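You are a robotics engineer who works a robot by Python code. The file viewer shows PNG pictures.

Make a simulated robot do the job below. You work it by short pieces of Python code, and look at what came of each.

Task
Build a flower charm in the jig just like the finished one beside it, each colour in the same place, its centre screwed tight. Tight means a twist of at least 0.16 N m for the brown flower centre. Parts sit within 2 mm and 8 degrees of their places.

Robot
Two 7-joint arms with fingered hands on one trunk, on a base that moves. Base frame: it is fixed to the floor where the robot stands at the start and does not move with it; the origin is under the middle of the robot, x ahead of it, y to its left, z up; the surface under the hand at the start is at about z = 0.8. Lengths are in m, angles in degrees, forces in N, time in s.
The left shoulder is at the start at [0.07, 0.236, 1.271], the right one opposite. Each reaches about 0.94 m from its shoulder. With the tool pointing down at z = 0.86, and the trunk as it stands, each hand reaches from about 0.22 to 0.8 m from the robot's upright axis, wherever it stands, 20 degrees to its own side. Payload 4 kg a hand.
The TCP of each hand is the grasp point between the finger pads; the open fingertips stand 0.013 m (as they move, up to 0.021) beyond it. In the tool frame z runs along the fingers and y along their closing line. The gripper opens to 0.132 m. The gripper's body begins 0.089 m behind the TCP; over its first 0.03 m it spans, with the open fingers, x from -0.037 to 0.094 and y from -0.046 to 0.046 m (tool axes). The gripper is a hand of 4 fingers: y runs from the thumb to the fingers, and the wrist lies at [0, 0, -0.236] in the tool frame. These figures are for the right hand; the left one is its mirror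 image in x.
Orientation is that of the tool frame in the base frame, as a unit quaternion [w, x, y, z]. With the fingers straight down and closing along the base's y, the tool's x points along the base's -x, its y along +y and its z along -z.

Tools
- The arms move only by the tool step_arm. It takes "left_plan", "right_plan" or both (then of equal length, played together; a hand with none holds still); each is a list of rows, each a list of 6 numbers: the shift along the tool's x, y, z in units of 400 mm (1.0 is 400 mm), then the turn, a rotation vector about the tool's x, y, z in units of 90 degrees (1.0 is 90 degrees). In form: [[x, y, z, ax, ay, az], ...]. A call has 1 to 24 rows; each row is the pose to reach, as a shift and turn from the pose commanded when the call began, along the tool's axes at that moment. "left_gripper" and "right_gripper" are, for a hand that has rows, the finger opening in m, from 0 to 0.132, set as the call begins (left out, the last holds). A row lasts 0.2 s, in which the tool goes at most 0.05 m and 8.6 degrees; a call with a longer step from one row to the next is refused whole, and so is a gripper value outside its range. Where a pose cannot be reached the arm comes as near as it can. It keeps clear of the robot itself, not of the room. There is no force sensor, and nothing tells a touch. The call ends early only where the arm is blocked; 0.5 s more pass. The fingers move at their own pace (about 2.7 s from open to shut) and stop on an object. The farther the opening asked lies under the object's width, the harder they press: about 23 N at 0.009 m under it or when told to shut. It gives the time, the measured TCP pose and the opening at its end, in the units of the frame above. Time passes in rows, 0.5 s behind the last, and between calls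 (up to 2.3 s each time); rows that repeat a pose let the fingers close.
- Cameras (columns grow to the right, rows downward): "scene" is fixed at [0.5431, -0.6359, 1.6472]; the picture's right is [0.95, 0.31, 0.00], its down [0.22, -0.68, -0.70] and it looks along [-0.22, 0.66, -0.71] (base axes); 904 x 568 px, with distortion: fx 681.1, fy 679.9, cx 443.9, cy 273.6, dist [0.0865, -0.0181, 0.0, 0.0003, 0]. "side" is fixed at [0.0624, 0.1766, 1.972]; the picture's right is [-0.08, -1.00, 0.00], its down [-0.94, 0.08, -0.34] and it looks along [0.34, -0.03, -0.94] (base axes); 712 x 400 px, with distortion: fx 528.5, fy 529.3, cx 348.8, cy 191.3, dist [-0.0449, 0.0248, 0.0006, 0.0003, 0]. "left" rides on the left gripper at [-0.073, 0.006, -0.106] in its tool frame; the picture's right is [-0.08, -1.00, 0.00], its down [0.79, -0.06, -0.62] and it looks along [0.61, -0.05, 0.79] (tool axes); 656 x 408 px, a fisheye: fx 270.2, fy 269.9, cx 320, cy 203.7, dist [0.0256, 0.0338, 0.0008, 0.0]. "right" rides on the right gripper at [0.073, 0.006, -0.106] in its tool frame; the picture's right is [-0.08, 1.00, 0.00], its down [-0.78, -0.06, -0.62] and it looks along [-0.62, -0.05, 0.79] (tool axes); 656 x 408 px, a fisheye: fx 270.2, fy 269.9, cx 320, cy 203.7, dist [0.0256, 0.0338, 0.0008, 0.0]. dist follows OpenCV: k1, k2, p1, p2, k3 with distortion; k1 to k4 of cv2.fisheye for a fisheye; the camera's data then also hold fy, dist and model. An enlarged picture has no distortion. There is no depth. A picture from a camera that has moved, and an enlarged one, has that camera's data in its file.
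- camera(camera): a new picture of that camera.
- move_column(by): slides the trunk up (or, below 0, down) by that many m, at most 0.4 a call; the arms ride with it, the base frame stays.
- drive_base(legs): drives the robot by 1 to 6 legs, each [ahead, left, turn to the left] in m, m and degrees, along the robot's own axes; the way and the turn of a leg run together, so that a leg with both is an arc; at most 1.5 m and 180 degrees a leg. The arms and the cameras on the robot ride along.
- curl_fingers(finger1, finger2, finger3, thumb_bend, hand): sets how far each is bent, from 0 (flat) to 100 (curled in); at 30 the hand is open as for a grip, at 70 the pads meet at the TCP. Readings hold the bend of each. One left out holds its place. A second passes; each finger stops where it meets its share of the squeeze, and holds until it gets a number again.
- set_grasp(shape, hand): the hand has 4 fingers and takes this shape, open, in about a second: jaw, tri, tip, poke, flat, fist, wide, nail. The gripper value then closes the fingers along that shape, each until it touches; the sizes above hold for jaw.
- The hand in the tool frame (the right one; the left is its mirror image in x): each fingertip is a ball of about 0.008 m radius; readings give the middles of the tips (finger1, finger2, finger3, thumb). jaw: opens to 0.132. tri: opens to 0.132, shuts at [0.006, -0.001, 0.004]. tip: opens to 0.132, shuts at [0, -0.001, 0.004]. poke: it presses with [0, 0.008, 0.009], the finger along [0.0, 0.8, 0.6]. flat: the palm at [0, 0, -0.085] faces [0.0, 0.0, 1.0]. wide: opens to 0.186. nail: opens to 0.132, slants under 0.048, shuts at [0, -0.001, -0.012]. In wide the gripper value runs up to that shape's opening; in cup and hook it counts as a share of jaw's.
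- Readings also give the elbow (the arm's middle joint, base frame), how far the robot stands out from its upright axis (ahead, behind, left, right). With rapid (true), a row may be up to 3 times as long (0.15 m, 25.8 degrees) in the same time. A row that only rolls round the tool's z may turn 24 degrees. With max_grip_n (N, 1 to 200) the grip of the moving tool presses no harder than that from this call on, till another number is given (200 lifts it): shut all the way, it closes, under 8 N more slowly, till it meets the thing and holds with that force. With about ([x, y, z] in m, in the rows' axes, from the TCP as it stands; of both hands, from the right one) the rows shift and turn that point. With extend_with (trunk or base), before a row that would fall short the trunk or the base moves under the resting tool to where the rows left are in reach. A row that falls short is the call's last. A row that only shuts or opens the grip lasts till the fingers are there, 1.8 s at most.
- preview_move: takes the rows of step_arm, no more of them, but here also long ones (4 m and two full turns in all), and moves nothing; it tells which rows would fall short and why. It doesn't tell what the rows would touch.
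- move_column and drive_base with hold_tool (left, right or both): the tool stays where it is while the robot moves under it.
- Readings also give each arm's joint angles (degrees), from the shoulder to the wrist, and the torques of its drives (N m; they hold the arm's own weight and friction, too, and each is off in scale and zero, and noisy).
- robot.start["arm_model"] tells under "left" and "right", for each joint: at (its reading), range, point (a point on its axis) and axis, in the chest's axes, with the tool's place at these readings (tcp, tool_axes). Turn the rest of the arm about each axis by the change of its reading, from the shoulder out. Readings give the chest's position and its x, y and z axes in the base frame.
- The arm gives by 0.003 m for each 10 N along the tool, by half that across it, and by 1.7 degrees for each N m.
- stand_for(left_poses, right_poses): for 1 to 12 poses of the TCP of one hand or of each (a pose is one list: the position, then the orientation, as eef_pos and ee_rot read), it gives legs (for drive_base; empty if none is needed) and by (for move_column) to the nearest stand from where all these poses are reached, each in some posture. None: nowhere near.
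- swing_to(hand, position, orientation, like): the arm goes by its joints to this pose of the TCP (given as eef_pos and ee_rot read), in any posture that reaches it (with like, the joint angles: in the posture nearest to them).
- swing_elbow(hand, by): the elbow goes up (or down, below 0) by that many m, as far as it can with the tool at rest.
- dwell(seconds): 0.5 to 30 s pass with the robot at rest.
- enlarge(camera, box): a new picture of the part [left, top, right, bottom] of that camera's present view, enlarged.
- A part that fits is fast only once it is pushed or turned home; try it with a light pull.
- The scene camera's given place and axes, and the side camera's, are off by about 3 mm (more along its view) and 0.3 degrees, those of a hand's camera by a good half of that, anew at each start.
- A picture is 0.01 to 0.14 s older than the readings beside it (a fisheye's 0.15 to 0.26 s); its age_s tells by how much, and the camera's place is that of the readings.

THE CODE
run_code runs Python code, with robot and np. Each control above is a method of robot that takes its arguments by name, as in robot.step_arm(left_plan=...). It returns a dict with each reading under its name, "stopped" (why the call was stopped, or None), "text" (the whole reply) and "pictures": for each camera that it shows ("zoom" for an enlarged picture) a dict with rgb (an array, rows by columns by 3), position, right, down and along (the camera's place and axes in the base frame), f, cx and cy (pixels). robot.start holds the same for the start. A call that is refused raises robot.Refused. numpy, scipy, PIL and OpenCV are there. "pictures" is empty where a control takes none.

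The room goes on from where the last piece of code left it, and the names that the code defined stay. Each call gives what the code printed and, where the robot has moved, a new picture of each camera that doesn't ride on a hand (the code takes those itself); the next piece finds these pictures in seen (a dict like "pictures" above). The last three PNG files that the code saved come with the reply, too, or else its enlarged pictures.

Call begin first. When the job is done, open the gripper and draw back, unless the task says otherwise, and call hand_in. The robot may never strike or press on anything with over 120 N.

Request:
begin()

```text
The code runs in /workdir/runs/start0.
time_s: 0.0
left_eef_pos: [0.3333, 0.4484, 1.0773]
left_ee_rot: [-0.001, 0.0, 1.0, 0.0]
left_finger_gap: 0.1319
left_shape: jaw
left_bend: [30.0, 30.0, 30.0, 30.0]
left_fingertips: [[-0.0225, 0.0738, 0.0046], [0.0003, 0.0734, 0.0044], [0.0238, 0.0741, 0.0048], [0.0, -0.0758, 0.0046]]
left_joint angles: [11.4, 128.3, -13.6, 131.3, -63.6, 27.5, -140.7]
left_joint torques: [5.98, 10.17, 8.26, -5.92, -0.07, -0.04, 0.02]
left_elbow: [0.0584, 0.5132, 1.4837]
right_eef_pos: [0.4787, 0.0724, 1.0534]
right_ee_rot: [0.0, 0.001, 1.0, -0.002]
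right_finger_gap: 0.1321
right_shape: jaw
right_bend: [30.0, 30.0, 30.0, 30.0]
right_fingertips: [[0.0231, 0.0741, 0.0052], [0.0, 0.0735, 0.0048], [-0.0233, 0.0736, 0.0051], [-0.0006, -0.0746, 0.0044]]
right_joint angles: [115.8, -0.5, -105.0, 90.2, -74.6, 25.6, 90.8]
right_joint torques: [15.69, 3.14, 12.96, -5.63, 0.0, -0.08, 0.24]
right_elbow: [0.3878, -0.2009, 1.4139]
trunk travel left (down, up): [-0.75, 0.19]
robot x, y, heading: [-0.0016, 0.0023, 0.2]
stands out: [0.522, 0.288, 0.599, 0.296]
chest position: [0.0043, 0.0021, 1.2707]
chest axes: [[1.0, 0.0, -0.0027], [0.0, 1.0, -0.002], [0.0027, 0.002, 1.0]]
at 0 s; pictures: scene, side
```

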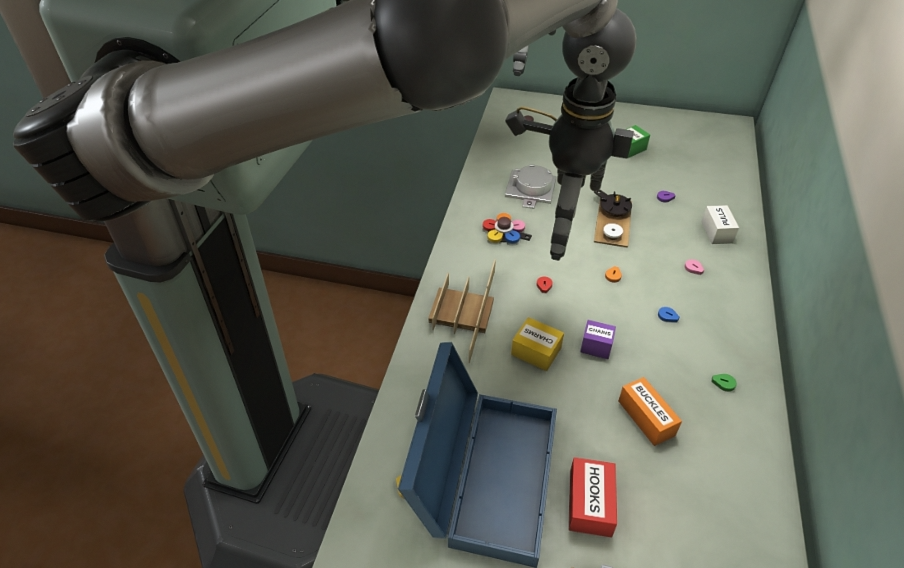

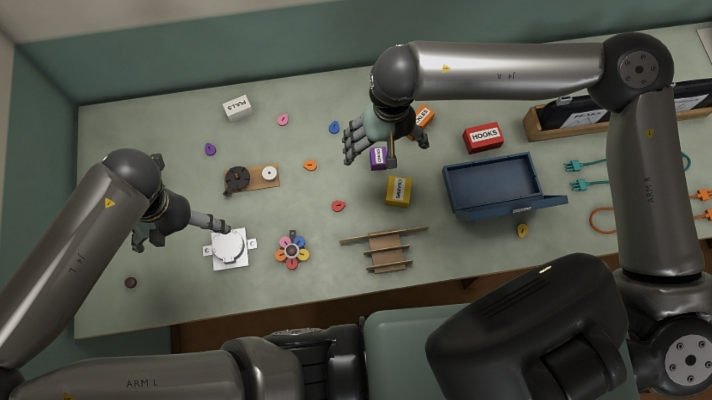

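```python
from PIL import Image
import os
def sv(p,name):
    Image.fromarray(p['rgb']).save(name)
print(robot.start.keys())
print(robot.start['arm_model'])
r=robot.enlarge(camera='scene',box=[465,150,665,280]); sv(r['pictures']['zoom'],'a.png'); print(r['text'])
r=robot.enlarge(camera='side',box=[190,140,350,280]); sv(r['pictures']['zoom'],'b.png')
r=robot.enlarge(camera='scene',box=[475,200,545,255]); sv(r['pictures']['zoom'],'c.png')
print({k:v for k,v in r['pictures']['zoom'].items() if k!='rgb'}, r['pictures']['zoom']['rgb'].shape)
for k,p in robot.start['pictures'].items(): print(k,{k:v for k,v in p.items() if k!='rgb'})
```

```text
dict_keys(['stopped', 'text', 'time_s', 'left_eef_pos', 'left_ee_rot', 'left_finger_gap', 'left_shape', 'left_bend', 'left_fingertips', 'left_joint angles', 'left_joint torques', 'left_elbow', 'right_eef_pos', 'right_ee_rot', 'right_finger_gap', 'right_shape', 'right_bend', 'right_fingertips', 'right_joint angles', 'right_joint torques', 'right_elbow', 'trunk travel left (down, up)', 'robot x, y, heading', 'stands out', 'chest position', 'chest axes', 'pictures', 'arm_model'])
{'left': {'at': [11.36, 128.27, -13.6, 131.31, -63.63, 27.49, -140.67], 'range': [[-66.0, 170.0], [-23.0, 147.0], [-147.0, 147.0], [2.0, 144.0], [-84.0, 84.0], [-115.0, 115.0], [-172.0, 172.0]], 'point': [[0.0665, 0.1598, 0.0008], [0.0665, 0.233, 0.0009], [0.0536, 0.3147, 0.0643], [0.0546, 0.5099, 0.2127], [0.3033, 0.417, 0.1176], [0.3265, 0.4453, 0.0482], [0.3268, 0.4454, -0.0068]], 'axis': [[0.0, -1.0, -0.002], [0.9799, -0.0004, 0.1997], [0.1237, -0.7839, -0.6085], [-0.0779, 0.6036, -0.7935], [-0.5601, -0.6849, -0.466], [-0.7736, 0.6337, -0.0016], [-0.0045, -0.0029, 1.0]], 'slides': [False, False, False, False, False, False, False], 'tcp': [0.3276, 0.4459, -0.1881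], 'tool_axes': [[-1.0, -0.0001, -0.0045], [-0.0001, 1.0, 0.0029], [0.0045, 0.0029, -1.0]]}, 'right': {'at': [115.76, -0.53, -104.98, 90.23, -74.63, 25.61, 90.85], 'range': [[-66.0, 170.0], [-23.0, 147.0], [-147.0, 147.0], [2.0, 144.0], [-84.0, 84.0], [-115.0, 115.0], [-172.0, 172.0]], 'point': [[0.0665, -0.1647, 0.0001], [0.0665, -0.238, 0.0], [0.1603, -0.2371, 0.0455], [0.3822, -0.2047, 0.1445], [0.4389, 0.0664, 0.092], [0.4731, 0.0671, 0.0213], [0.4733, 0.0672, -0.0337]], 'axis': [[0.0, -1.0, -0.002], [0.4371, 0.0018, -0.8994], [0.8994, 0.0084, 0.4371], [-0.4244, 0.2567, 0.8683], [0.8998, 0.0122, 0.4361], [-0.0148, 0.9999, 0.0024], [0.0042, 0.0024, -1.0]], 'slides': [False, False, False, False, False, False, False], 'tcp': [0.4741, 0.0677, -0.215], 'tool_axes': [[-1.0, 0.0001, -0.0042], [0.0, 1.0, 0.0024], [0.0042, 0.0024, -1.0]]}}
4.39 times; it has an f, cx and cy of its own
{'position': array([ 0.5431, -0.6359,  1.6472]), 'right': array([0.9493, 0.3145, 0.    ]), 'down': array([ 0.2248, -0.6785, -0.6994]), 'along': array([-0.22  ,  0.6639, -0.7147]), 'f': 7064.0, 'cx': -232.0, 'cy': 763.3, 'age_s': 0.035} (571, 904, 3)
scene {'position': array([ 0.5431, -0.6359,  1.6472]), 'right': array([0.9493, 0.3145, 0.    ]), 'down': array([ 0.2248, -0.6785, -0.6994]), 'along': array([-0.22  ,  0.6639, -0.7147]), 'f': 681.1, 'cx': 443.9, 'cy': 273.6, 'fy': 679.9, 'dist': array([ 0.0865, -0.0181,  0.    ,  0.0003,  0.    ]), 'model': 'radial', 'age_s': 0.035}
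right {'position': array([0.4059, 0.0777, 1.1578]), 'right': array([ 0.0781,  0.997 , -0.0011]), 'down': array([ 0.7855, -0.0609,  0.6159]), 'along': array([ 0.6139, -0.0489, -0.7878]), 'f': 270.2, 'cx': 320.0, 'cy': 203.7, 'fy': 269.9, 'dist': array([0.0256, 0.0338, 0.0008, 0.    ]), 'model': 'fisheye', 'age_s': 0.232}
left {'position': array([0.4051, 0.4554, 1.1861]), 'right': array([ 7.850e-02, -9.969e-01, -3.000e-04]), 'down': array([-0.7838, -0.0619,  0.618 ]), 'along': array([-0.6162, -0.0482, -0.7862]), 'f': 270.2, 'cx': 320.0, 'cy': 203.7, 'fy': 269.9, 'dist': array([0.0256, 0.0338, 0.0008, 0.    ]), 'model': 'fisheye', 'age_s': 0.182}
side {'position': array([0.0624, 0.1766, 1.972 ]), 'right': array([-0.0805, -0.9968,  0.    ]), 'down': array([-0.9366,  0.0757, -0.342 ]), 'along': array([ 0.3409, -0.0275, -0.9397]), 'f': 528.5, 'cx': 348.8, 'cy': 191.3, 'fy': 529.3, 'dist': array([-0.0449,  0.0248,  0.0006,  0.0003,  0.    ]), 'model': 'radial', 'age_s': 0.014}
at 0 s; pictures: a.png, b.png, c.png
```

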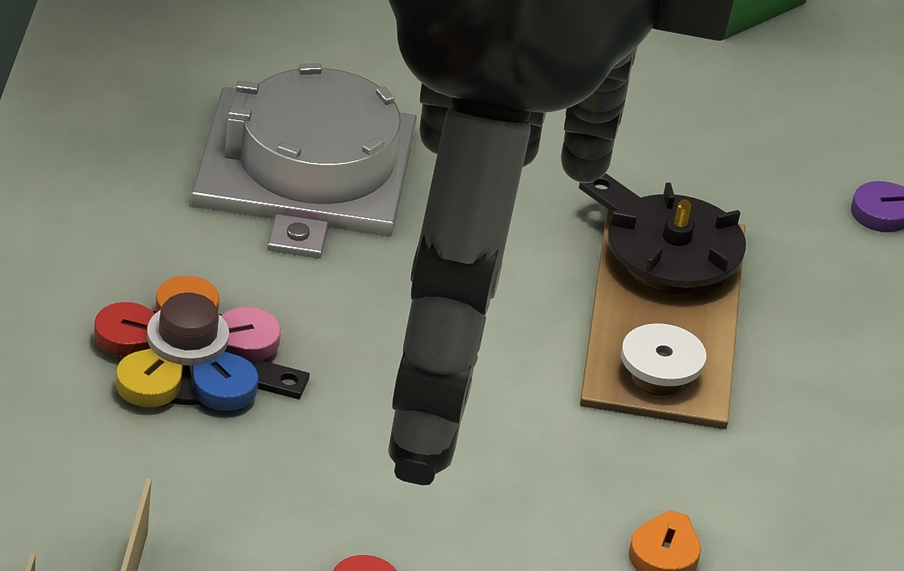

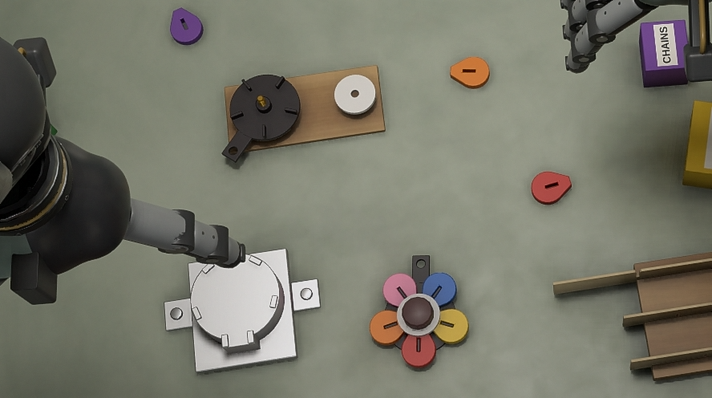

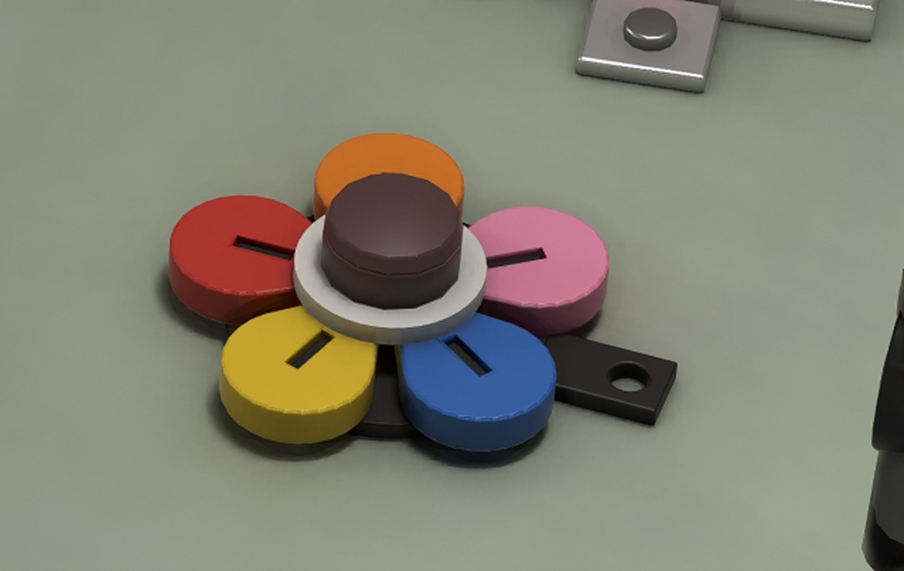

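```python
Z={}
def zoom(cam,box,name):
    r=robot.enlarge(camera=cam,box=box); p=r['pictures']['zoom']; sv(p,name); Z[name]=p; return p
zoom('scene',[495,160,570,212],'a.png')
zoom('scene',[580,180,660,250],'b.png')
zoom('side',[195,220,315,280],'c.png')
```

```text
at 0 s; pictures: a.png, b.png, c.png
```

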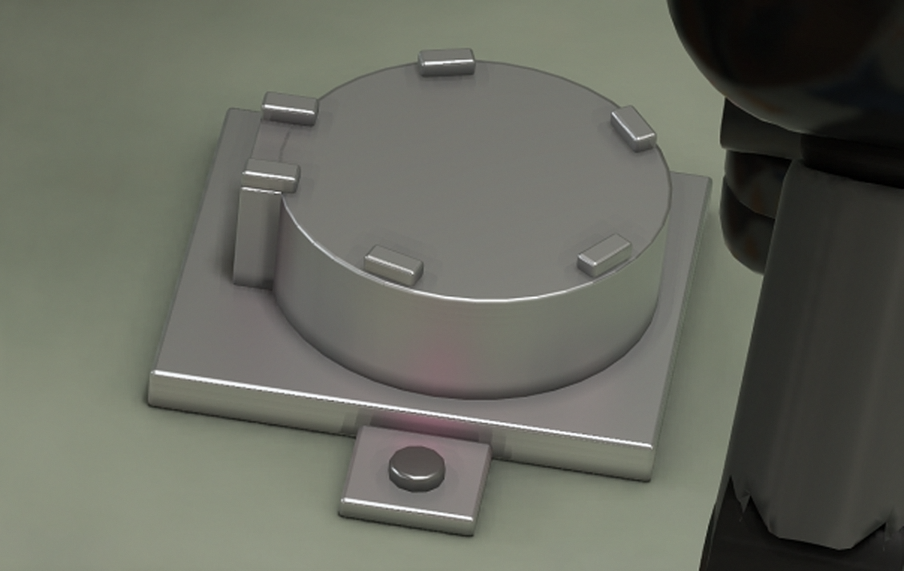

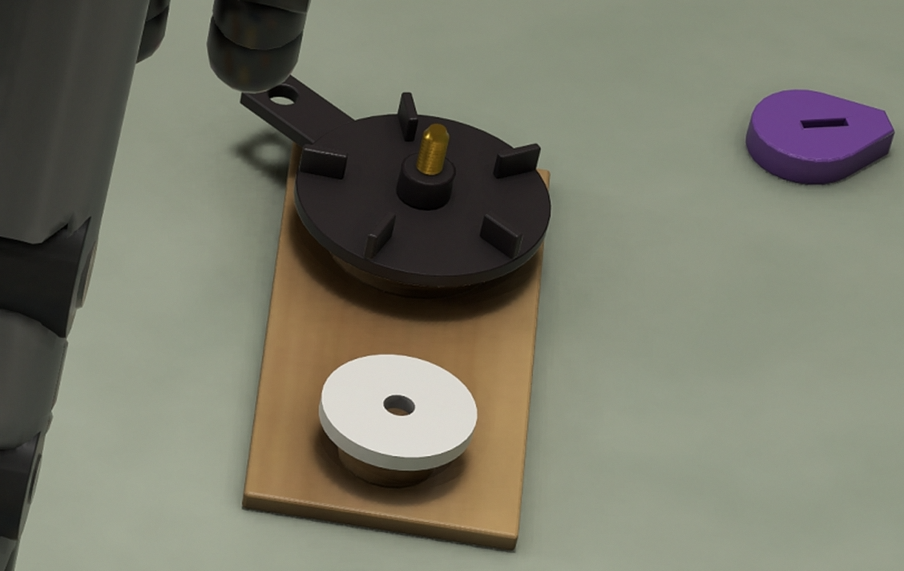

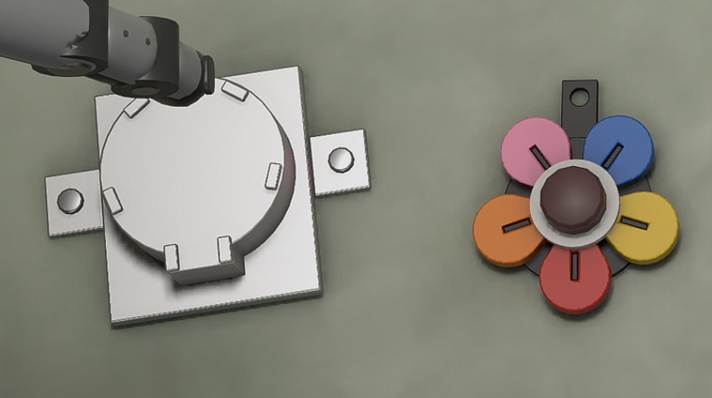

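```python
import cv2
from scipy.spatial.transform import Rotation as Rot
def ray(p,u,v):
    f=p['f']; fy=p.get('fy',f); K=np.array([[f,0,p['cx']],[0,fy,p['cy']],[0,0,1.]])
    m=p.get('model')
    pt=np.array([[[u,v]]],float)
    if m=='fisheye': x,y=cv2.fisheye.undistortPoints(pt,K,np.array(p['dist'],float))[0,0]
    elif m=='radial': x,y=cv2.undistortPoints(pt,K,np.array(p['dist'],float))[0,0]
    else: x,y=(u-p['cx'])/f,(v-p['cy'])/fy
    d=x*np.array(p['right'])+y*np.array(p['down'])+np.array(p['along'])
    return np.array(p['position'],float),d/np.linalg.norm(d)
def onz(p,u,v,z):
    o,d=ray(p,u,v); return o+d*(z-o[2])/d[2]
def proj(p,X):
    X=np.atleast_2d(np.array(X,float))-np.array(p['position'])
    c=np.stack([X@np.array(p['right']),X@np.array(p['down']),X@np.array(p['along'])],1)
    f=p['f']; fy=p.get('fy',f); K=np.array([[f,0,p['cx']],[0,fy,p['cy']],[0,0,1.]])
    m=p.get('model')
    if m=='fisheye': return cv2.fisheye.projectPoints(c[None],np.zeros(3),np.zeros(3),K,np.array(p['dist'],float))[0][0]
    if m=='radial': return cv2.projectPoints(c,np.zeros(3),np.zeros(3),K,np.array(p['dist'],float))[0][:,0]
    return np.stack([f*c[:,0]/c[:,2]+p['cx'],fy*c[:,1]/c[:,2]+p['cy']],1)
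def tri(obs):
    A=np.zeros((3,3));b=np.zeros(3);rs=[]
    for p,u,v in obs:
        o,d=ray(p,u,v);M=np.eye(3)-np.outer(d,d);A+=M;b+=M@o;rs.append((o,M))
    X=np.linalg.solve(A,b)
    return X,[round(float(np.linalg.norm(M@(X-o)))*1000,2) for o,M in rs]
np.set_printoptions(precision=4,suppress=True,linewidth=160)
print('bolt',tri([(Z['a.png'],416,464),(Z['c.png'],341,158)]))
print('corner',tri([(Z['a.png'],153,372),(Z['c.png'],320,290)]))
print('corner',tri([(Z['a.png'],652,446),(Z['c.png'],300,67)]))
print('key1',tri([(Z['a.png'],271,168),(Z['c.png'],224,248)]))
print('key2',tri([(Z['a.png'],290,101),(Z['c.png'],171,256)]))
print('stop',tri([(Z['a.png'],393,259),(Z['c.png'],273,175)]))
print('stop',tri([(Z['a.png'],604,250),(Z['c.png'],235,91)]))
print('stop',tri([(Z['a.png'],446,55),(Z['c.png'],112,201)]))
S=robot.start['pictures']
for n,(u,v) in dict(red=(338,206),orange=(310,165),pink=(283,120),blue=(334,127),yellow=(522,230),purple=(210,149),centre=(131,283),back=(237,179),washer=(269,173)).items():
    print(n,onz(S['side'],u,v,0.805))
zoom('side',[90,250,190,310],'d.png')
zoom('side',[470,195,570,255],'e.png')
sv(S['right'],'f.png')
```

```text
bolt (array([0.3786, 0.371 , 0.8114]), [1.92, 1.92])
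corner (array([0.3284, 0.38  , 0.812 ]), [2.47, 2.47])
corner (array([0.4163, 0.3862, 0.813 ]), [2.62, 2.62])
key1 (array([0.3407, 0.4104, 0.8379]), [1.95, 1.95])
key2 (array([0.3392, 0.4299, 0.8382]), [1.98, 1.98])
stop (array([0.3671, 0.3921, 0.8378]), [2.0, 2.0])
stop (array([0.4011, 0.4062, 0.8376]), [2.26, 2.26])
stop (array([0.3622, 0.452 , 0.8379]), [2.27, 2.27])
red [0.4516 0.1704 0.805 ]
orange [0.5599 0.2297 0.805 ]
pink [0.6858 0.2897 0.805 ]
blue [0.6563 0.1652 0.805 ]
yellow [ 0.3596 -0.2468  0.805 ]
purple [0.6218 0.4698 0.805 ]
centre [0.3086 0.6436 0.805 ]
back [0.5381 0.4046 0.805 ]
washer [0.5473 0.3283 0.805 ]
at 0 s; pictures: d.png, e.png, f.png
```

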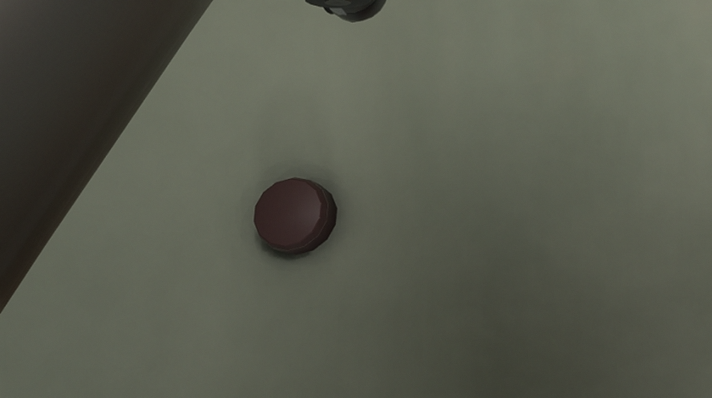

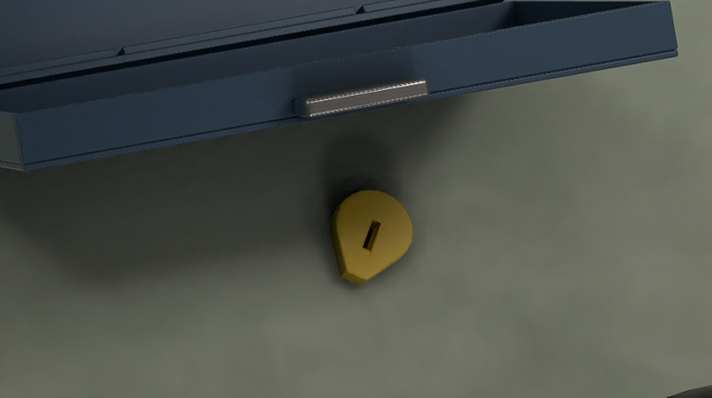

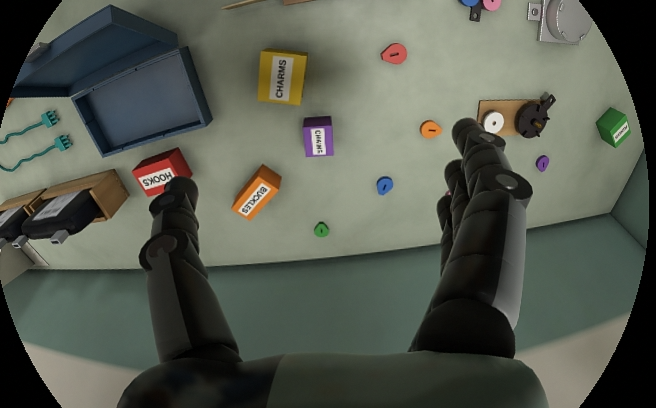

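```python
R0=np.diag([-1.,1,-1])
def Ry(psi,tilt=0,roll=0):
    return Rot.from_euler('z',psi,degrees=True).as_matrix()@R0@Rot.from_euler('y',tilt,degrees=True).as_matrix()@Rot.from_euler('x',roll,degrees=True).as_matrix()
def q2R(q): return Rot.from_quat([q[1],q[2],q[3],q[0]]).as_matrix()
def R2q(R):
    q=Rot.from_matrix(R).as_quat(); return [float(q[3]),float(q[0]),float(q[1]),float(q[2])]
def yaw_of(R):
    M=R@R0.T; return np.degrees(np.arctan2(M[1,0]-M[0,1],M[0,0]+M[1,1]))
last=robot.start
for i in range(3):
    r=robot.camera(camera='left'); p=r['pictures']['left']; print(r['text']); print(p['position'],p['along'],p['right'])
    r=robot.dwell(seconds=0.5); print(r['left_eef_pos'],r['left_ee_rot'],r['right_eef_pos'],r['left_joint angles'],r['chest position'],r['robot x, y, heading'])
sv(p,'a.png')
print(r['text'])
```

```text
taken
[0.4051 0.4554 1.1861] [-0.6162 -0.0482 -0.7862] [ 0.0785 -0.9969 -0.0003]
[0.3331, 0.4488, 1.0783] [-0.001, 0.0, 1.0, 0.0] [0.4783, 0.072, 1.0537] [11.4, 128.3, -13.6, 131.4, -63.6, 27.6, -140.6] [0.0042, 0.002, 1.2707] [-0.0016, 0.0023, 0.2]
taken
[0.4048 0.4549 1.1859] [-0.617  -0.0489 -0.7855] [ 0.0784 -0.9969  0.0006]
[0.333, 0.4499, 1.0784] [-0.001, 0.0, 1.0, 0.0] [0.4784, 0.0719, 1.0537] [11.3, 128.3, -13.7, 131.2, -63.6, 27.6, -140.8] [0.0043, 0.0021, 1.2707] [-0.0016, 0.0023, 0.2]
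taken
[0.4051 0.4557 1.1858] [-0.617  -0.0491 -0.7855] [ 0.0785 -0.9969  0.0007]
[0.333, 0.4499, 1.0784] [-0.001, 0.0, 1.0, 0.0] [0.4784, 0.0719, 1.0536] [11.3, 128.3, -13.7, 131.2, -63.6, 27.5, -140.8] [0.0043, 0.0021, 1.2707] [-0.0016, 0.0023, 0.2]
time_s: 1.5
left_eef_pos: [0.333, 0.4499, 1.0784]
left_ee_rot: [-0.001, 0.0, 1.0, 0.0]
left_finger_gap: 0.1319
left_shape: jaw
left_bend: [30.0, 30.0, 30.0, 30.0]
left_fingertips: [[-0.0225, 0.0738, 0.0046], [0.0003, 0.0734, 0.0044], [0.0238, 0.0741, 0.0048], [0.0, -0.0758, 0.0046]]
left_joint angles: [11.3, 128.3, -13.7, 131.2, -63.6, 27.5, -140.8]
left_joint torques: [5.99, 10.14, 8.24, -5.93, -0.09, -0.06, 0.0]
left_elbow: [0.0584, 0.5132, 1.4837]
right_eef_pos: [0.4784, 0.0719, 1.0536]
right_ee_rot: [0.0, 0.001, 1.0, -0.002]
right_finger_gap: 0.1321
right_shape: jaw
right_bend: [30.0, 30.0, 30.0, 30.0]
right_fingertips: [[0.0231, 0.0741, 0.0052], [0.0, 0.0735, 0.0048], [-0.0233, 0.0736, 0.0051], [-0.0006, -0.0746, 0.0044]]
right_joint angles: [115.8, -0.5, -105.0, 90.3, -74.7, 25.7, 90.8]
right_joint torques: [15.7, 3.05, 12.95, -5.6, -0.03, -0.09, 0.23]
right_elbow: [0.3878, -0.2009, 1.4139]
trunk travel left (down, up): [-0.75, 0.19]
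robot x, y, heading: [-0.0016, 0.0023, 0.2]
stands out: [0.522, 0.288, 0.599, 0.296]
chest position: [0.0043, 0.0021, 1.2707]
chest axes: [[1.0, 0.0, -0.0027], [0.0, 1.0, -0.0019], [0.0027, 0.0019, 1.0]]
at 2 s; pictures: scene, side, a.png
```

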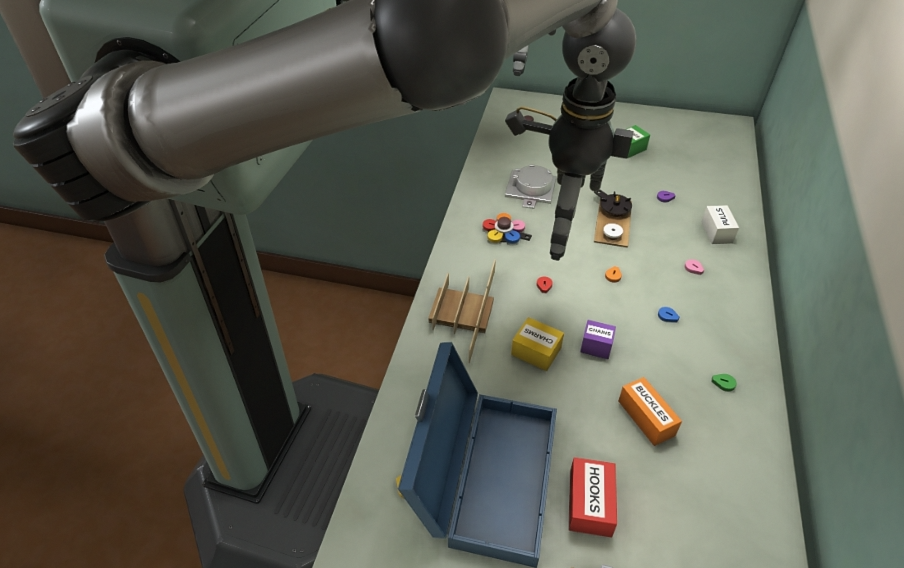

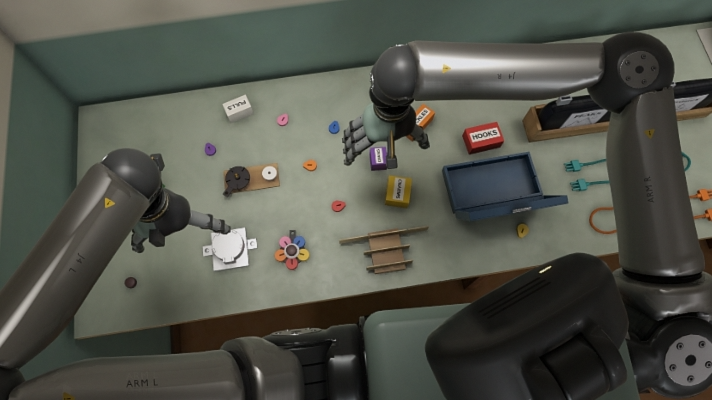

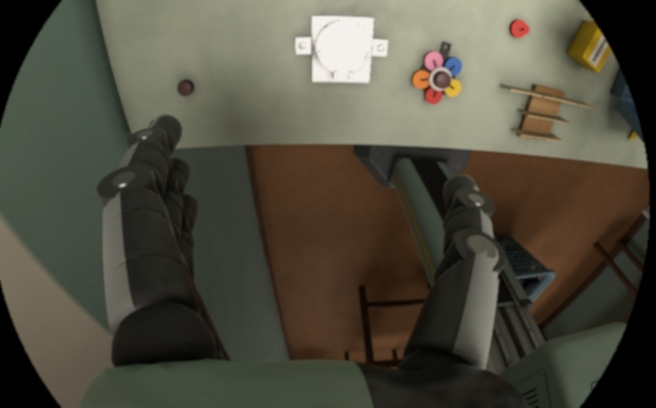

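```python
import copy
CMD={'left':[np.array([0.3331,0.449,1.0785]),Ry(0)],'right':[np.array([0.4785,0.0721,1.0535]),Ry(0)]}
def plan_rows(h,pos,R,step=0.04,rstep=8.0,nmin=1,start=None):
    p0,Rc=CMD[h] if start is None else start
    d=Rc.T@(np.array(pos)-p0); rv=Rot.from_matrix(Rc.T@R).as_rotvec(degrees=True)
    n=int(max(nmin,np.ceil(np.linalg.norm(d)/step),np.ceil(np.linalg.norm(rv)/rstep)))
    return n,d,rv
def status(r,h):
    R=q2R(r[h+'_ee_rot']); e=(np.array(r[h+'_eef_pos'])-CMD[h][0])*1000
    er=Rot.from_matrix(R@CMD[h][1].T).as_rotvec(degrees=True)
    print(h,'t',r['time_s'],'pos',r[h+'_eef_pos'],'yaw %.1f'%yaw_of(R),'err mm',np.round(e,1),'deg',np.round(er,1),'gap',r[h+'_finger_gap'],'stop',r['stopped'],'q',r[h+'_joint angles'])
def sync(h,r=None):
    r=r or last
    CMD[h]=[np.array(r[h+'_eef_pos']),q2R(r[h+'_ee_rot'])]
def move(h,pos=None,R=None,grip=None,step=0.04,rstep=8.0,hold=0,verbose=True,**kw):
    global last
    pos=CMD[h][0].copy() if pos is None else np.array(pos,float)
    R=CMD[h][1].copy() if R is None else R
    while True:
        n,d,rv=plan_rows(h,pos,R,step,rstep)
        m=min(n,24-hold)
        rows=[list(map(float,np.r_[d*(i/n)/0.4,rv*(i/n)/90])) for i in range(1,m+1)]
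        if m==n: rows+= [rows[-1]]*hold
        a={h+'_plan':rows}; a.update(kw)
        if grip is not None: a[h+'_gripper']=float(grip)
        r=robot.step_arm(**a); last=r
        p0,Rc=CMD[h]
        CMD[h]=[p0+Rc@d*(m/n),Rc@Rot.from_rotvec(rv*m/n,degrees=True).as_matrix()]
        if r['stopped']:
            status(r,h); print(r['text'][:600]); raise RuntimeError('stopped: '+str(r['stopped']))
        if m==n: break
    if verbose: status(r,h)
    return r
def prev(h,pos,R):
    n,d,rv=plan_rows(h,pos,R); n=min(n,24)
    rows=[list(map(float,np.r_[d*(i/n)/0.4,rv*(i/n)/90])) for i in range(1,n+1)]
    r=robot.preview_move(**{h+'_plan':rows}); return r['text']
zoom('scene',[370,330,570,568],'a.png')
zoom('side',[430,140,590,260],'b.png')
print(prev('right',[0.33,-0.247,1.05],Ry(0)))
```

```text
right hand would fall short: row 9 (row 9: joint 4, 5 at its end (1 is at the shoulder); short by 0.026 m and 0.0 degrees; the last pose is in reach with the trunk moved by -0.1 m; with extend_with the robot looks for a place from which the rows are in reach)
right fingertips at the last pose, as now bent (base frame): [[0.307, -0.174, 1.045], [0.33, -0.174, 1.045], [0.353, -0.174, 1.045], [0.33, -0.323, 1.046]]
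at 2 s; pictures: scene, side, a.png, b.png
```

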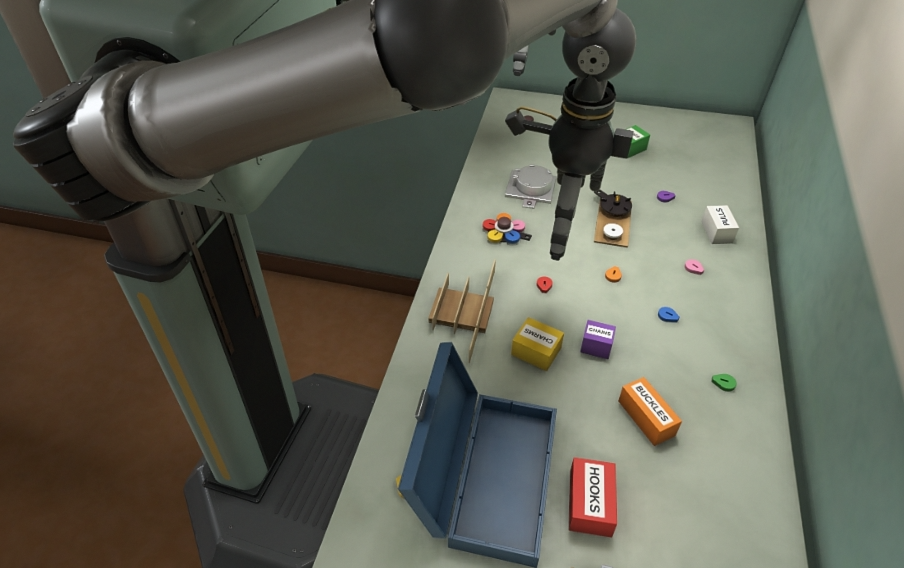

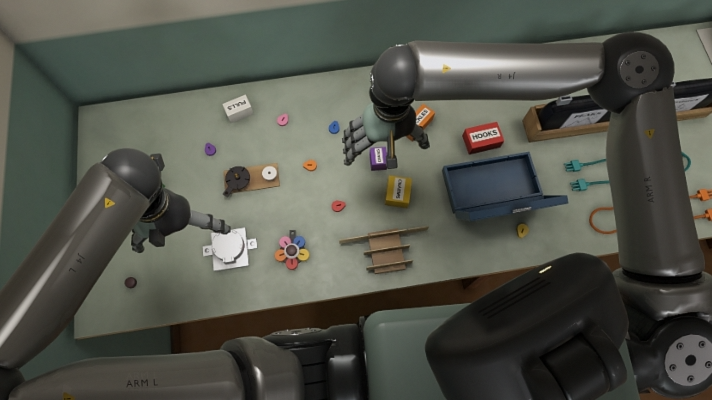

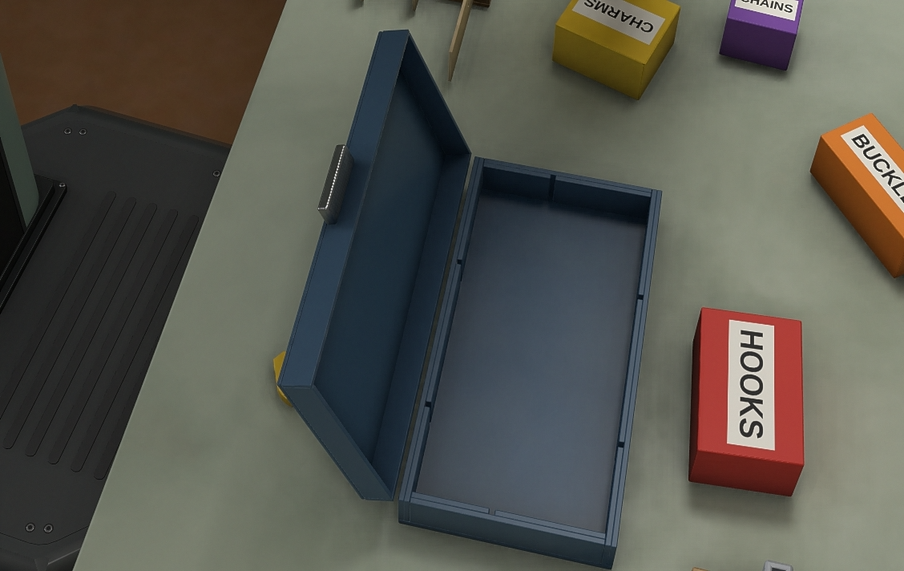

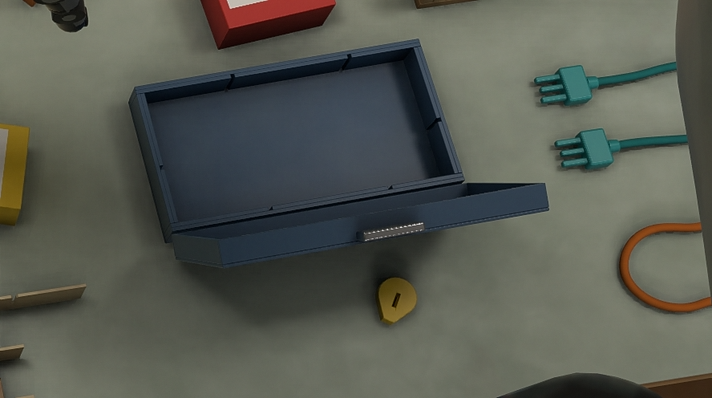

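```python
a,b=Z['a.png'],Z['b.png']
print('lid far back',tri([(a,380,32),(b,222,267)]))
print('lid far front',tri([(a,408,30),(b,220,238)]))
print('lid near back',tri([(a,279,386),(b,549,209)]))
print('lid near front',tri([(a,313,386),(b,546,184)]))
print('lid bottom near front',tri([(a,393,500),(b,467,184)]))
print('yellow tip',tri([(a,275,358),(b,392,321)]))
print(onz(b,397,298,0.81))
```

```text
lid far back (array([ 0.3575, -0.0968,  0.9312]), [1.91, 1.91])
lid far front (array([ 0.3737, -0.0966,  0.9391]), [1.63, 1.63])
lid near back (array([ 0.3789, -0.3085,  0.9312]), [2.29, 2.29])
lid near front (array([ 0.3944, -0.307 ,  0.9376]), [3.17, 3.17])
lid bottom near front (array([ 0.432 , -0.3021,  0.8318]), [2.64, 2.64])
yellow tip (array([ 0.3438, -0.2387,  0.8109]), [2.29, 2.29])
[ 0.3579 -0.2468  0.81  ]
at 2 s; pictures: none, as the robot has not moved
```

```python
r=robot.set_grasp(shape='nail',hand='left'); print(r['left_fingertips'],r['left_bend'],r['left_finger_gap'])
r=robot.set_grasp(shape='nail',hand='right'); print(r['right_fingertips'])
print(prev('right',[0.45,0.0,1.0],Ry(0)))
print(prev('left',[0.50,0.40,0.95],Ry(0)))
r=move('left',[0.50,0.40,0.95],Ry(0),grip=0.04,hold=6)
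print(r['left_fingertips'],r['left_bend'])
p=robot.camera(camera='left')['pictures']['left']; sv(p,'a.png')
zoom('left',[240,0,400,110],'b.png')
zoom('scene',[500,40,700,250],'c.png')
```

```text
[[-0.0236, 0.1012, -0.0109], [0.0003, 0.0734, 0.0044], [0.0231, 0.1008, -0.0107], [0.0, -0.0758, 0.0046]] [3.0, 30.0, 3.0, 26.0] 0.132
[[0.0232, 0.0989, -0.0091], [0.0, 0.0735, 0.0048], [-0.0231, 0.0985, -0.0086], [-0.0006, -0.0758, 0.0044]]
every row is in reach
right fingertips at the last pose, as now bent (base frame): [[0.427, 0.097, 1.009], [0.45, 0.072, 0.995], [0.473, 0.097, 1.009], [0.45, -0.078, 0.996]]
every row is in reach
left fingertips at the last pose, as now bent (base frame): [[0.522, 0.503, 0.963], [0.499, 0.474, 0.946], [0.476, 0.503, 0.963], [0.499, 0.324, 0.947]]
left t 6.9 pos [0.5004, 0.3957, 0.9491] yaw 0.0 err mm [ 0.4 -4.3 -0.9] deg [0.  0.1 0. ] gap 0.0392 stop None q [-44.2, 136.4, 16.6, 106.5, -45.8, 20.3, -129.9]
[[-0.0234, 0.1008, -0.0094], [0.0004, 0.0285, -0.0105], [0.0232, 0.101, -0.0102], [0.0, -0.0288, -0.0114]] [2.0, 62.0, 2.0, 44.0]
at 7 s; pictures: scene, side, a.png, b.png, c.png
```

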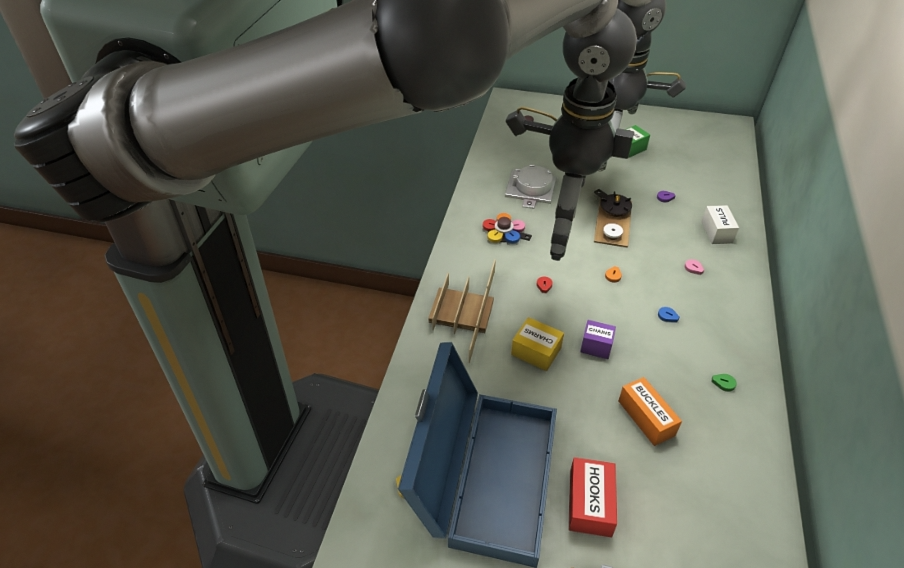

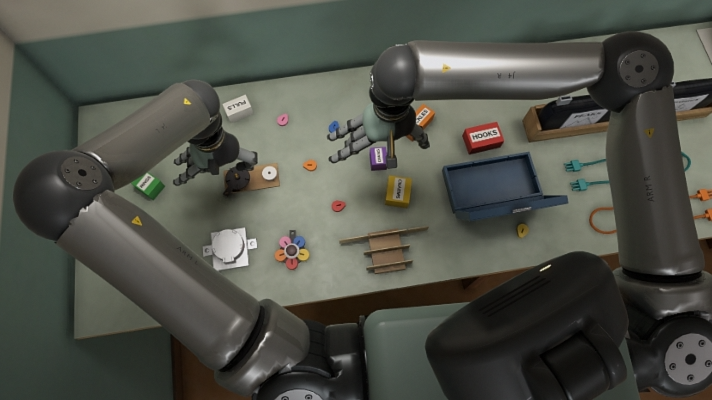

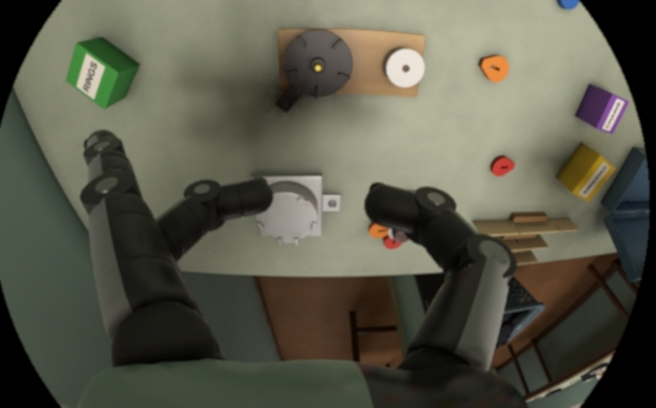

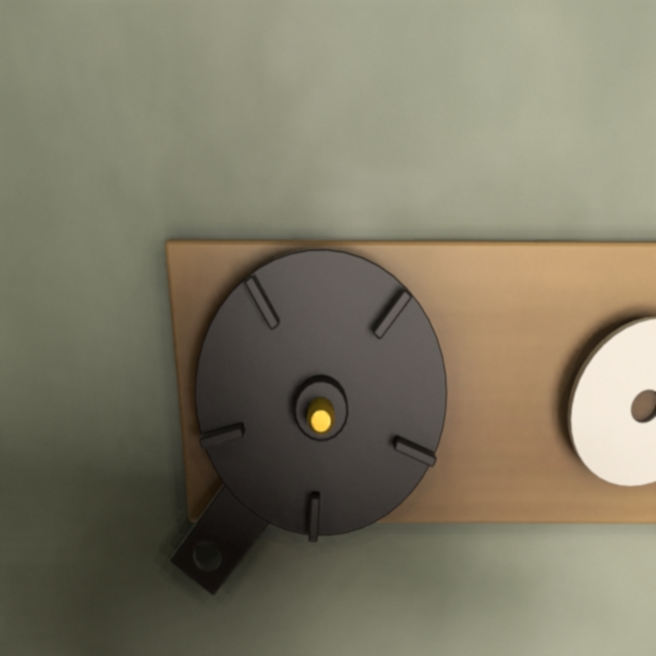

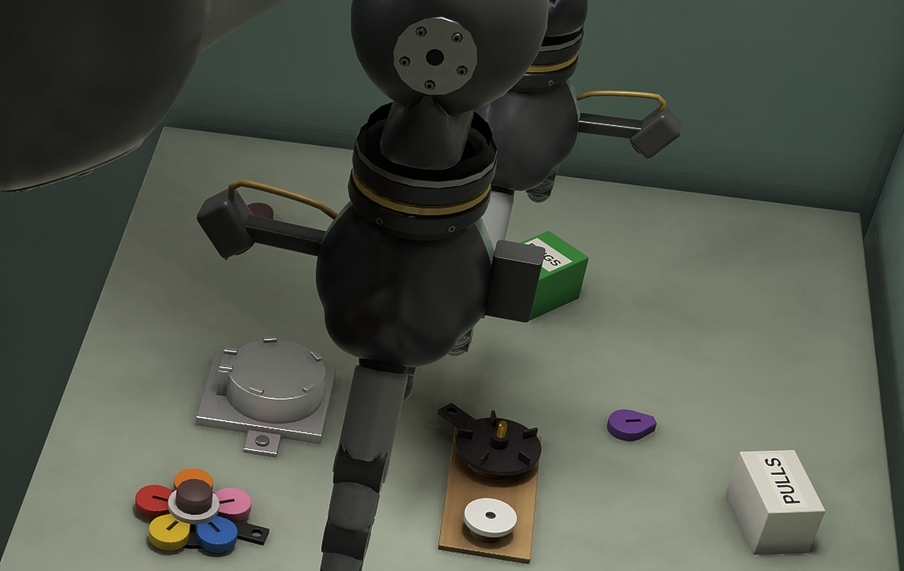

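```python
r=robot.dwell(seconds=1); status(r,'left'); print(r['chest position'],r['chest axes'])
r=move('right',[0.42,-0.05,1.0],Ry(0),hold=2)
status(r,'left'); print(r['chest position'],r['chest axes'])
r=move('left',[0.50,0.40,0.92],Ry(90),hold=3)
print(r['chest position'],r['chest axes'])
zoom('scene',[520,80,700,220],'c.png')
p=robot.camera(camera='right')['pictures']['right']; sv(p,'a.png')
```

```text
left t 7.9 pos [0.5003, 0.3955, 0.9492] yaw 0.0 err mm [ 0.3 -4.5 -0.8] deg [0.  0.1 0. ] gap 0.0392 stop None q [-44.2, 136.4, 16.6, 106.5, -45.8, 20.3, -129.9]
[0.0037, 0.0027, 1.2705] [[1.0, 0.0, -0.0036], [0.0, 1.0, -0.0017], [0.0036, 0.0017, 1.0]]
right t 10.0 pos [0.4194, -0.054, 0.9982] yaw -0.1 err mm [-0.6 -4.  -1.8] deg [-0.2  0.  -0.1] gap 0.1321 stop None q [115.0, 19.4, -110.2, 119.6, -68.6, 14.8, 98.8]
left t 10.0 pos [0.5004, 0.3957, 0.9492] yaw 0.0 err mm [ 0.4 -4.3 -0.8] deg [0.  0.1 0. ] gap 0.0392 stop None q [-44.2, 136.4, 16.6, 106.4, -45.8, 20.4, -130.0]
[0.0043, 0.002, 1.27] [[1.0, 0.0, -0.0036], [0.0, 1.0, -0.0013], [0.0036, 0.0013, 1.0]]
left t 13.1 pos [0.4985, 0.3994, 0.9201] yaw 90.2 err mm [-1.5 -0.6  0.1] deg [0.  0.2 0.2] gap 0.0392 stop None q [-53.4, 128.8, 28.4, 103.9, -54.6, 14.1, -44.9]
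[0.0042, 0.002, 1.2703] [[1.0, 0.0, -0.0035], [0.0, 1.0, -0.0012], [0.0035, 0.0012, 1.0]]
at 13 s; pictures: scene, side, c.png, a.png
```

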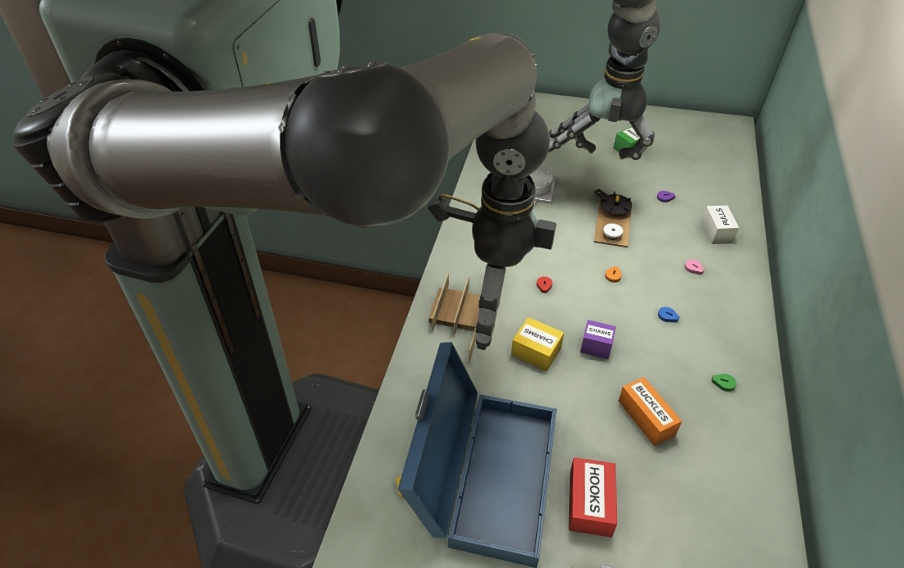

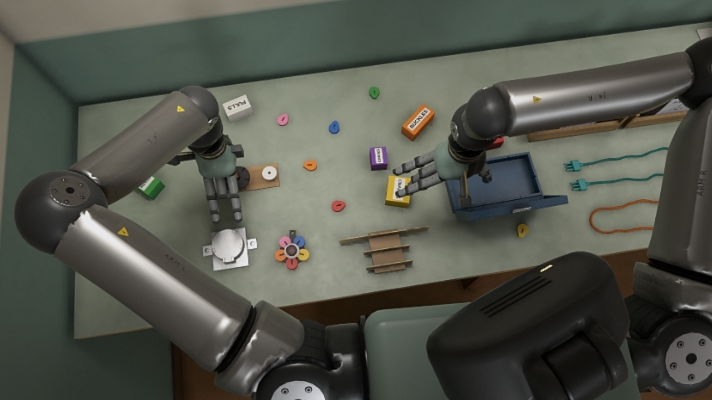

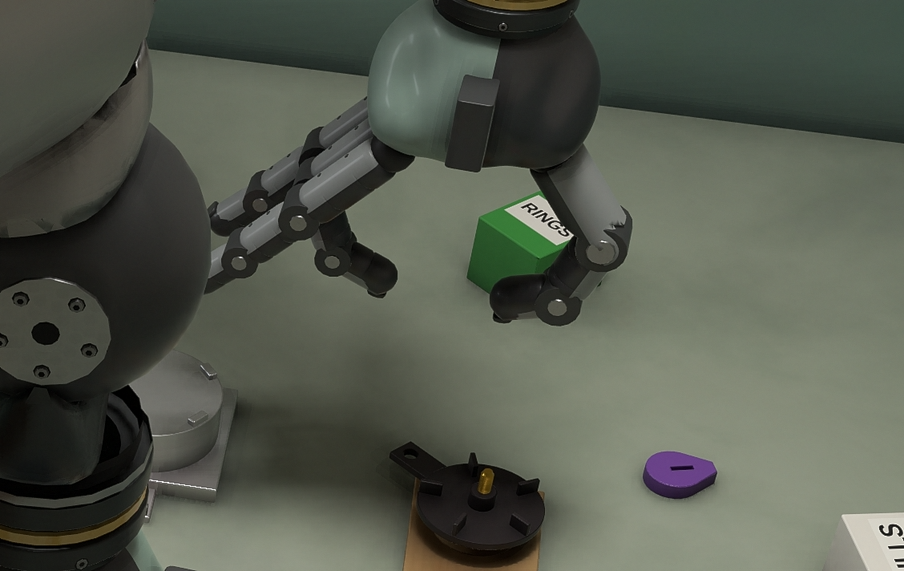

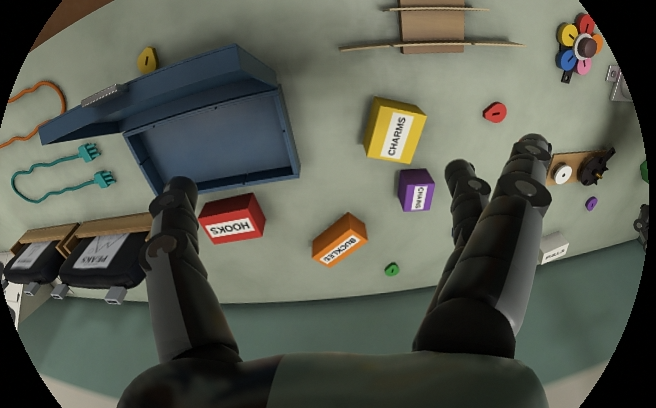

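```python
base=np.array([0.50,0.40,0.92])
for d in [(0,0.01,0),(0,0,0),(0,-0.01,0),(0,0,0),(0.01,0,0),(0,0,0),(-0.01,0,0),(0,0,0),(0,0,0.01),(0,0,0)]:
    r=move('left',base+d,hold=2)
r=move('left',base,Ry(0),hold=3)
r=move('left',base,Ry(90),hold=3)
r=move('right',[0.43,-0.05,1.0],Ry(0),hold=2)
r=move('right',[0.43,-0.03,1.0],Ry(0),hold=2)
```

```text
left t 14.0 pos [0.4987, 0.41, 0.9201] yaw 90.1 err mm [-1.3 -0.   0.1] deg [0.  0.2 0.1] gap 0.0392 stop None q [-53.0, 128.1, 27.5, 103.0, -54.5, 14.5, -46.5]
left t 14.6 pos [0.4998, 0.4003, 0.9191] yaw 90.1 err mm [-0.2  0.3 -0.9] deg [0.  0.2 0.1] gap 0.0392 stop None q [-53.5, 128.9, 28.2, 103.8, -54.3, 14.2, -45.0]
left t 15.6 pos [0.4969, 0.3881, 0.9193] yaw 90.1 err mm [-3.1 -1.9 -0.7] deg [0.  0.2 0.1] gap 0.0392 stop None q [-54.6, 129.1, 30.2, 104.6, -55.2, 13.4, -43.6]
left t 16.4 pos [0.5002, 0.399, 0.917] yaw 90.1 err mm [ 0.2 -1.  -3. ] deg [0.  0.2 0.1] gap 0.0392 stop None q [-54.4, 128.5, 29.3, 103.7, -55.0, 13.7, -45.1]
left t 17.3 pos [0.5105, 0.3994, 0.9176] yaw 90.1 err mm [ 0.5 -0.6 -2.4] deg [0.  0.2 0.1] gap 0.0392 stop None q [-55.5, 129.9, 29.7, 101.3, -54.4, 14.9, -45.5]
left t 18.1 pos [0.5001, 0.3992, 0.9179] yaw 90.1 err mm [ 0.1 -0.8 -2.1] deg [0.  0.2 0.1] gap 0.0392 stop None q [-54.3, 128.6, 29.1, 103.6, -54.8, 13.8, -45.1]
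left t 19.0 pos [0.4885, 0.3997, 0.919] yaw 90.1 err mm [-1.5 -0.3 -1. ] deg [0.  0.2 0.1] gap 0.0392 stop None q [-53.1, 127.4, 28.5, 105.7, -55.2, 12.7, -44.7]
left t 19.8 pos [0.4991, 0.3997, 0.9209] yaw 90.1 err mm [-0.9 -0.3  0.9] deg [0.  0.2 0.1] gap 0.0392 stop None q [-54.0, 128.7, 28.9, 103.6, -54.8, 14.0, -45.2]
left t 20.7 pos [0.4983, 0.4005, 0.9307] yaw 90.1 err mm [-1.7  0.5  0.7] deg [0.  0.2 0.1] gap 0.0392 stop None q [-52.3, 128.5, 28.7, 104.2, -55.9, 14.8, -45.1]
left t 21.3 pos [0.4989, 0.4008, 0.9221] yaw 90.1 err mm [-1.1  0.8  2.1] deg [0.  0.2 0.1] gap 0.0392 stop None q [-53.7, 128.7, 28.6, 103.7, -54.7, 14.1, -45.1]
left t 24.4 pos [0.4986, 0.4012, 0.9226] yaw -0.1 err mm [-1.4  1.2  2.6] deg [-0.1  0.1 -0.1] gap 0.0392 stop None q [-48.0, 136.8, 15.5, 105.2, -42.3, 18.4, -130.1]
left t 27.6 pos [0.499, 0.4008, 0.9208] yaw 90.1 err mm [-1.   0.8  0.8] deg [-0.2  0.3  0.1] gap 0.0392 stop None q [-53.9, 128.2, 29.3, 103.5, -55.3, 14.1, -45.6]
right t 28.4 pos [0.4302, -0.0521, 0.9985] yaw -0.1 err mm [ 0.2 -2.1 -1.5] deg [-0.2  0.1 -0.1] gap 0.1321 stop None q [114.9, 19.2, -110.4, 117.6, -68.8, 15.4, 97.1]
right t 29.4 pos [0.4314, -0.033, 1.0006] yaw -0.1 err mm [ 1.4 -3.   0.6] deg [-0.2  0.  -0.1] gap 0.1321 stop None q [114.4, 16.3, -109.4, 115.5, -69.1, 15.9, 98.2]
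at 29 s; pictures: scene, side
```

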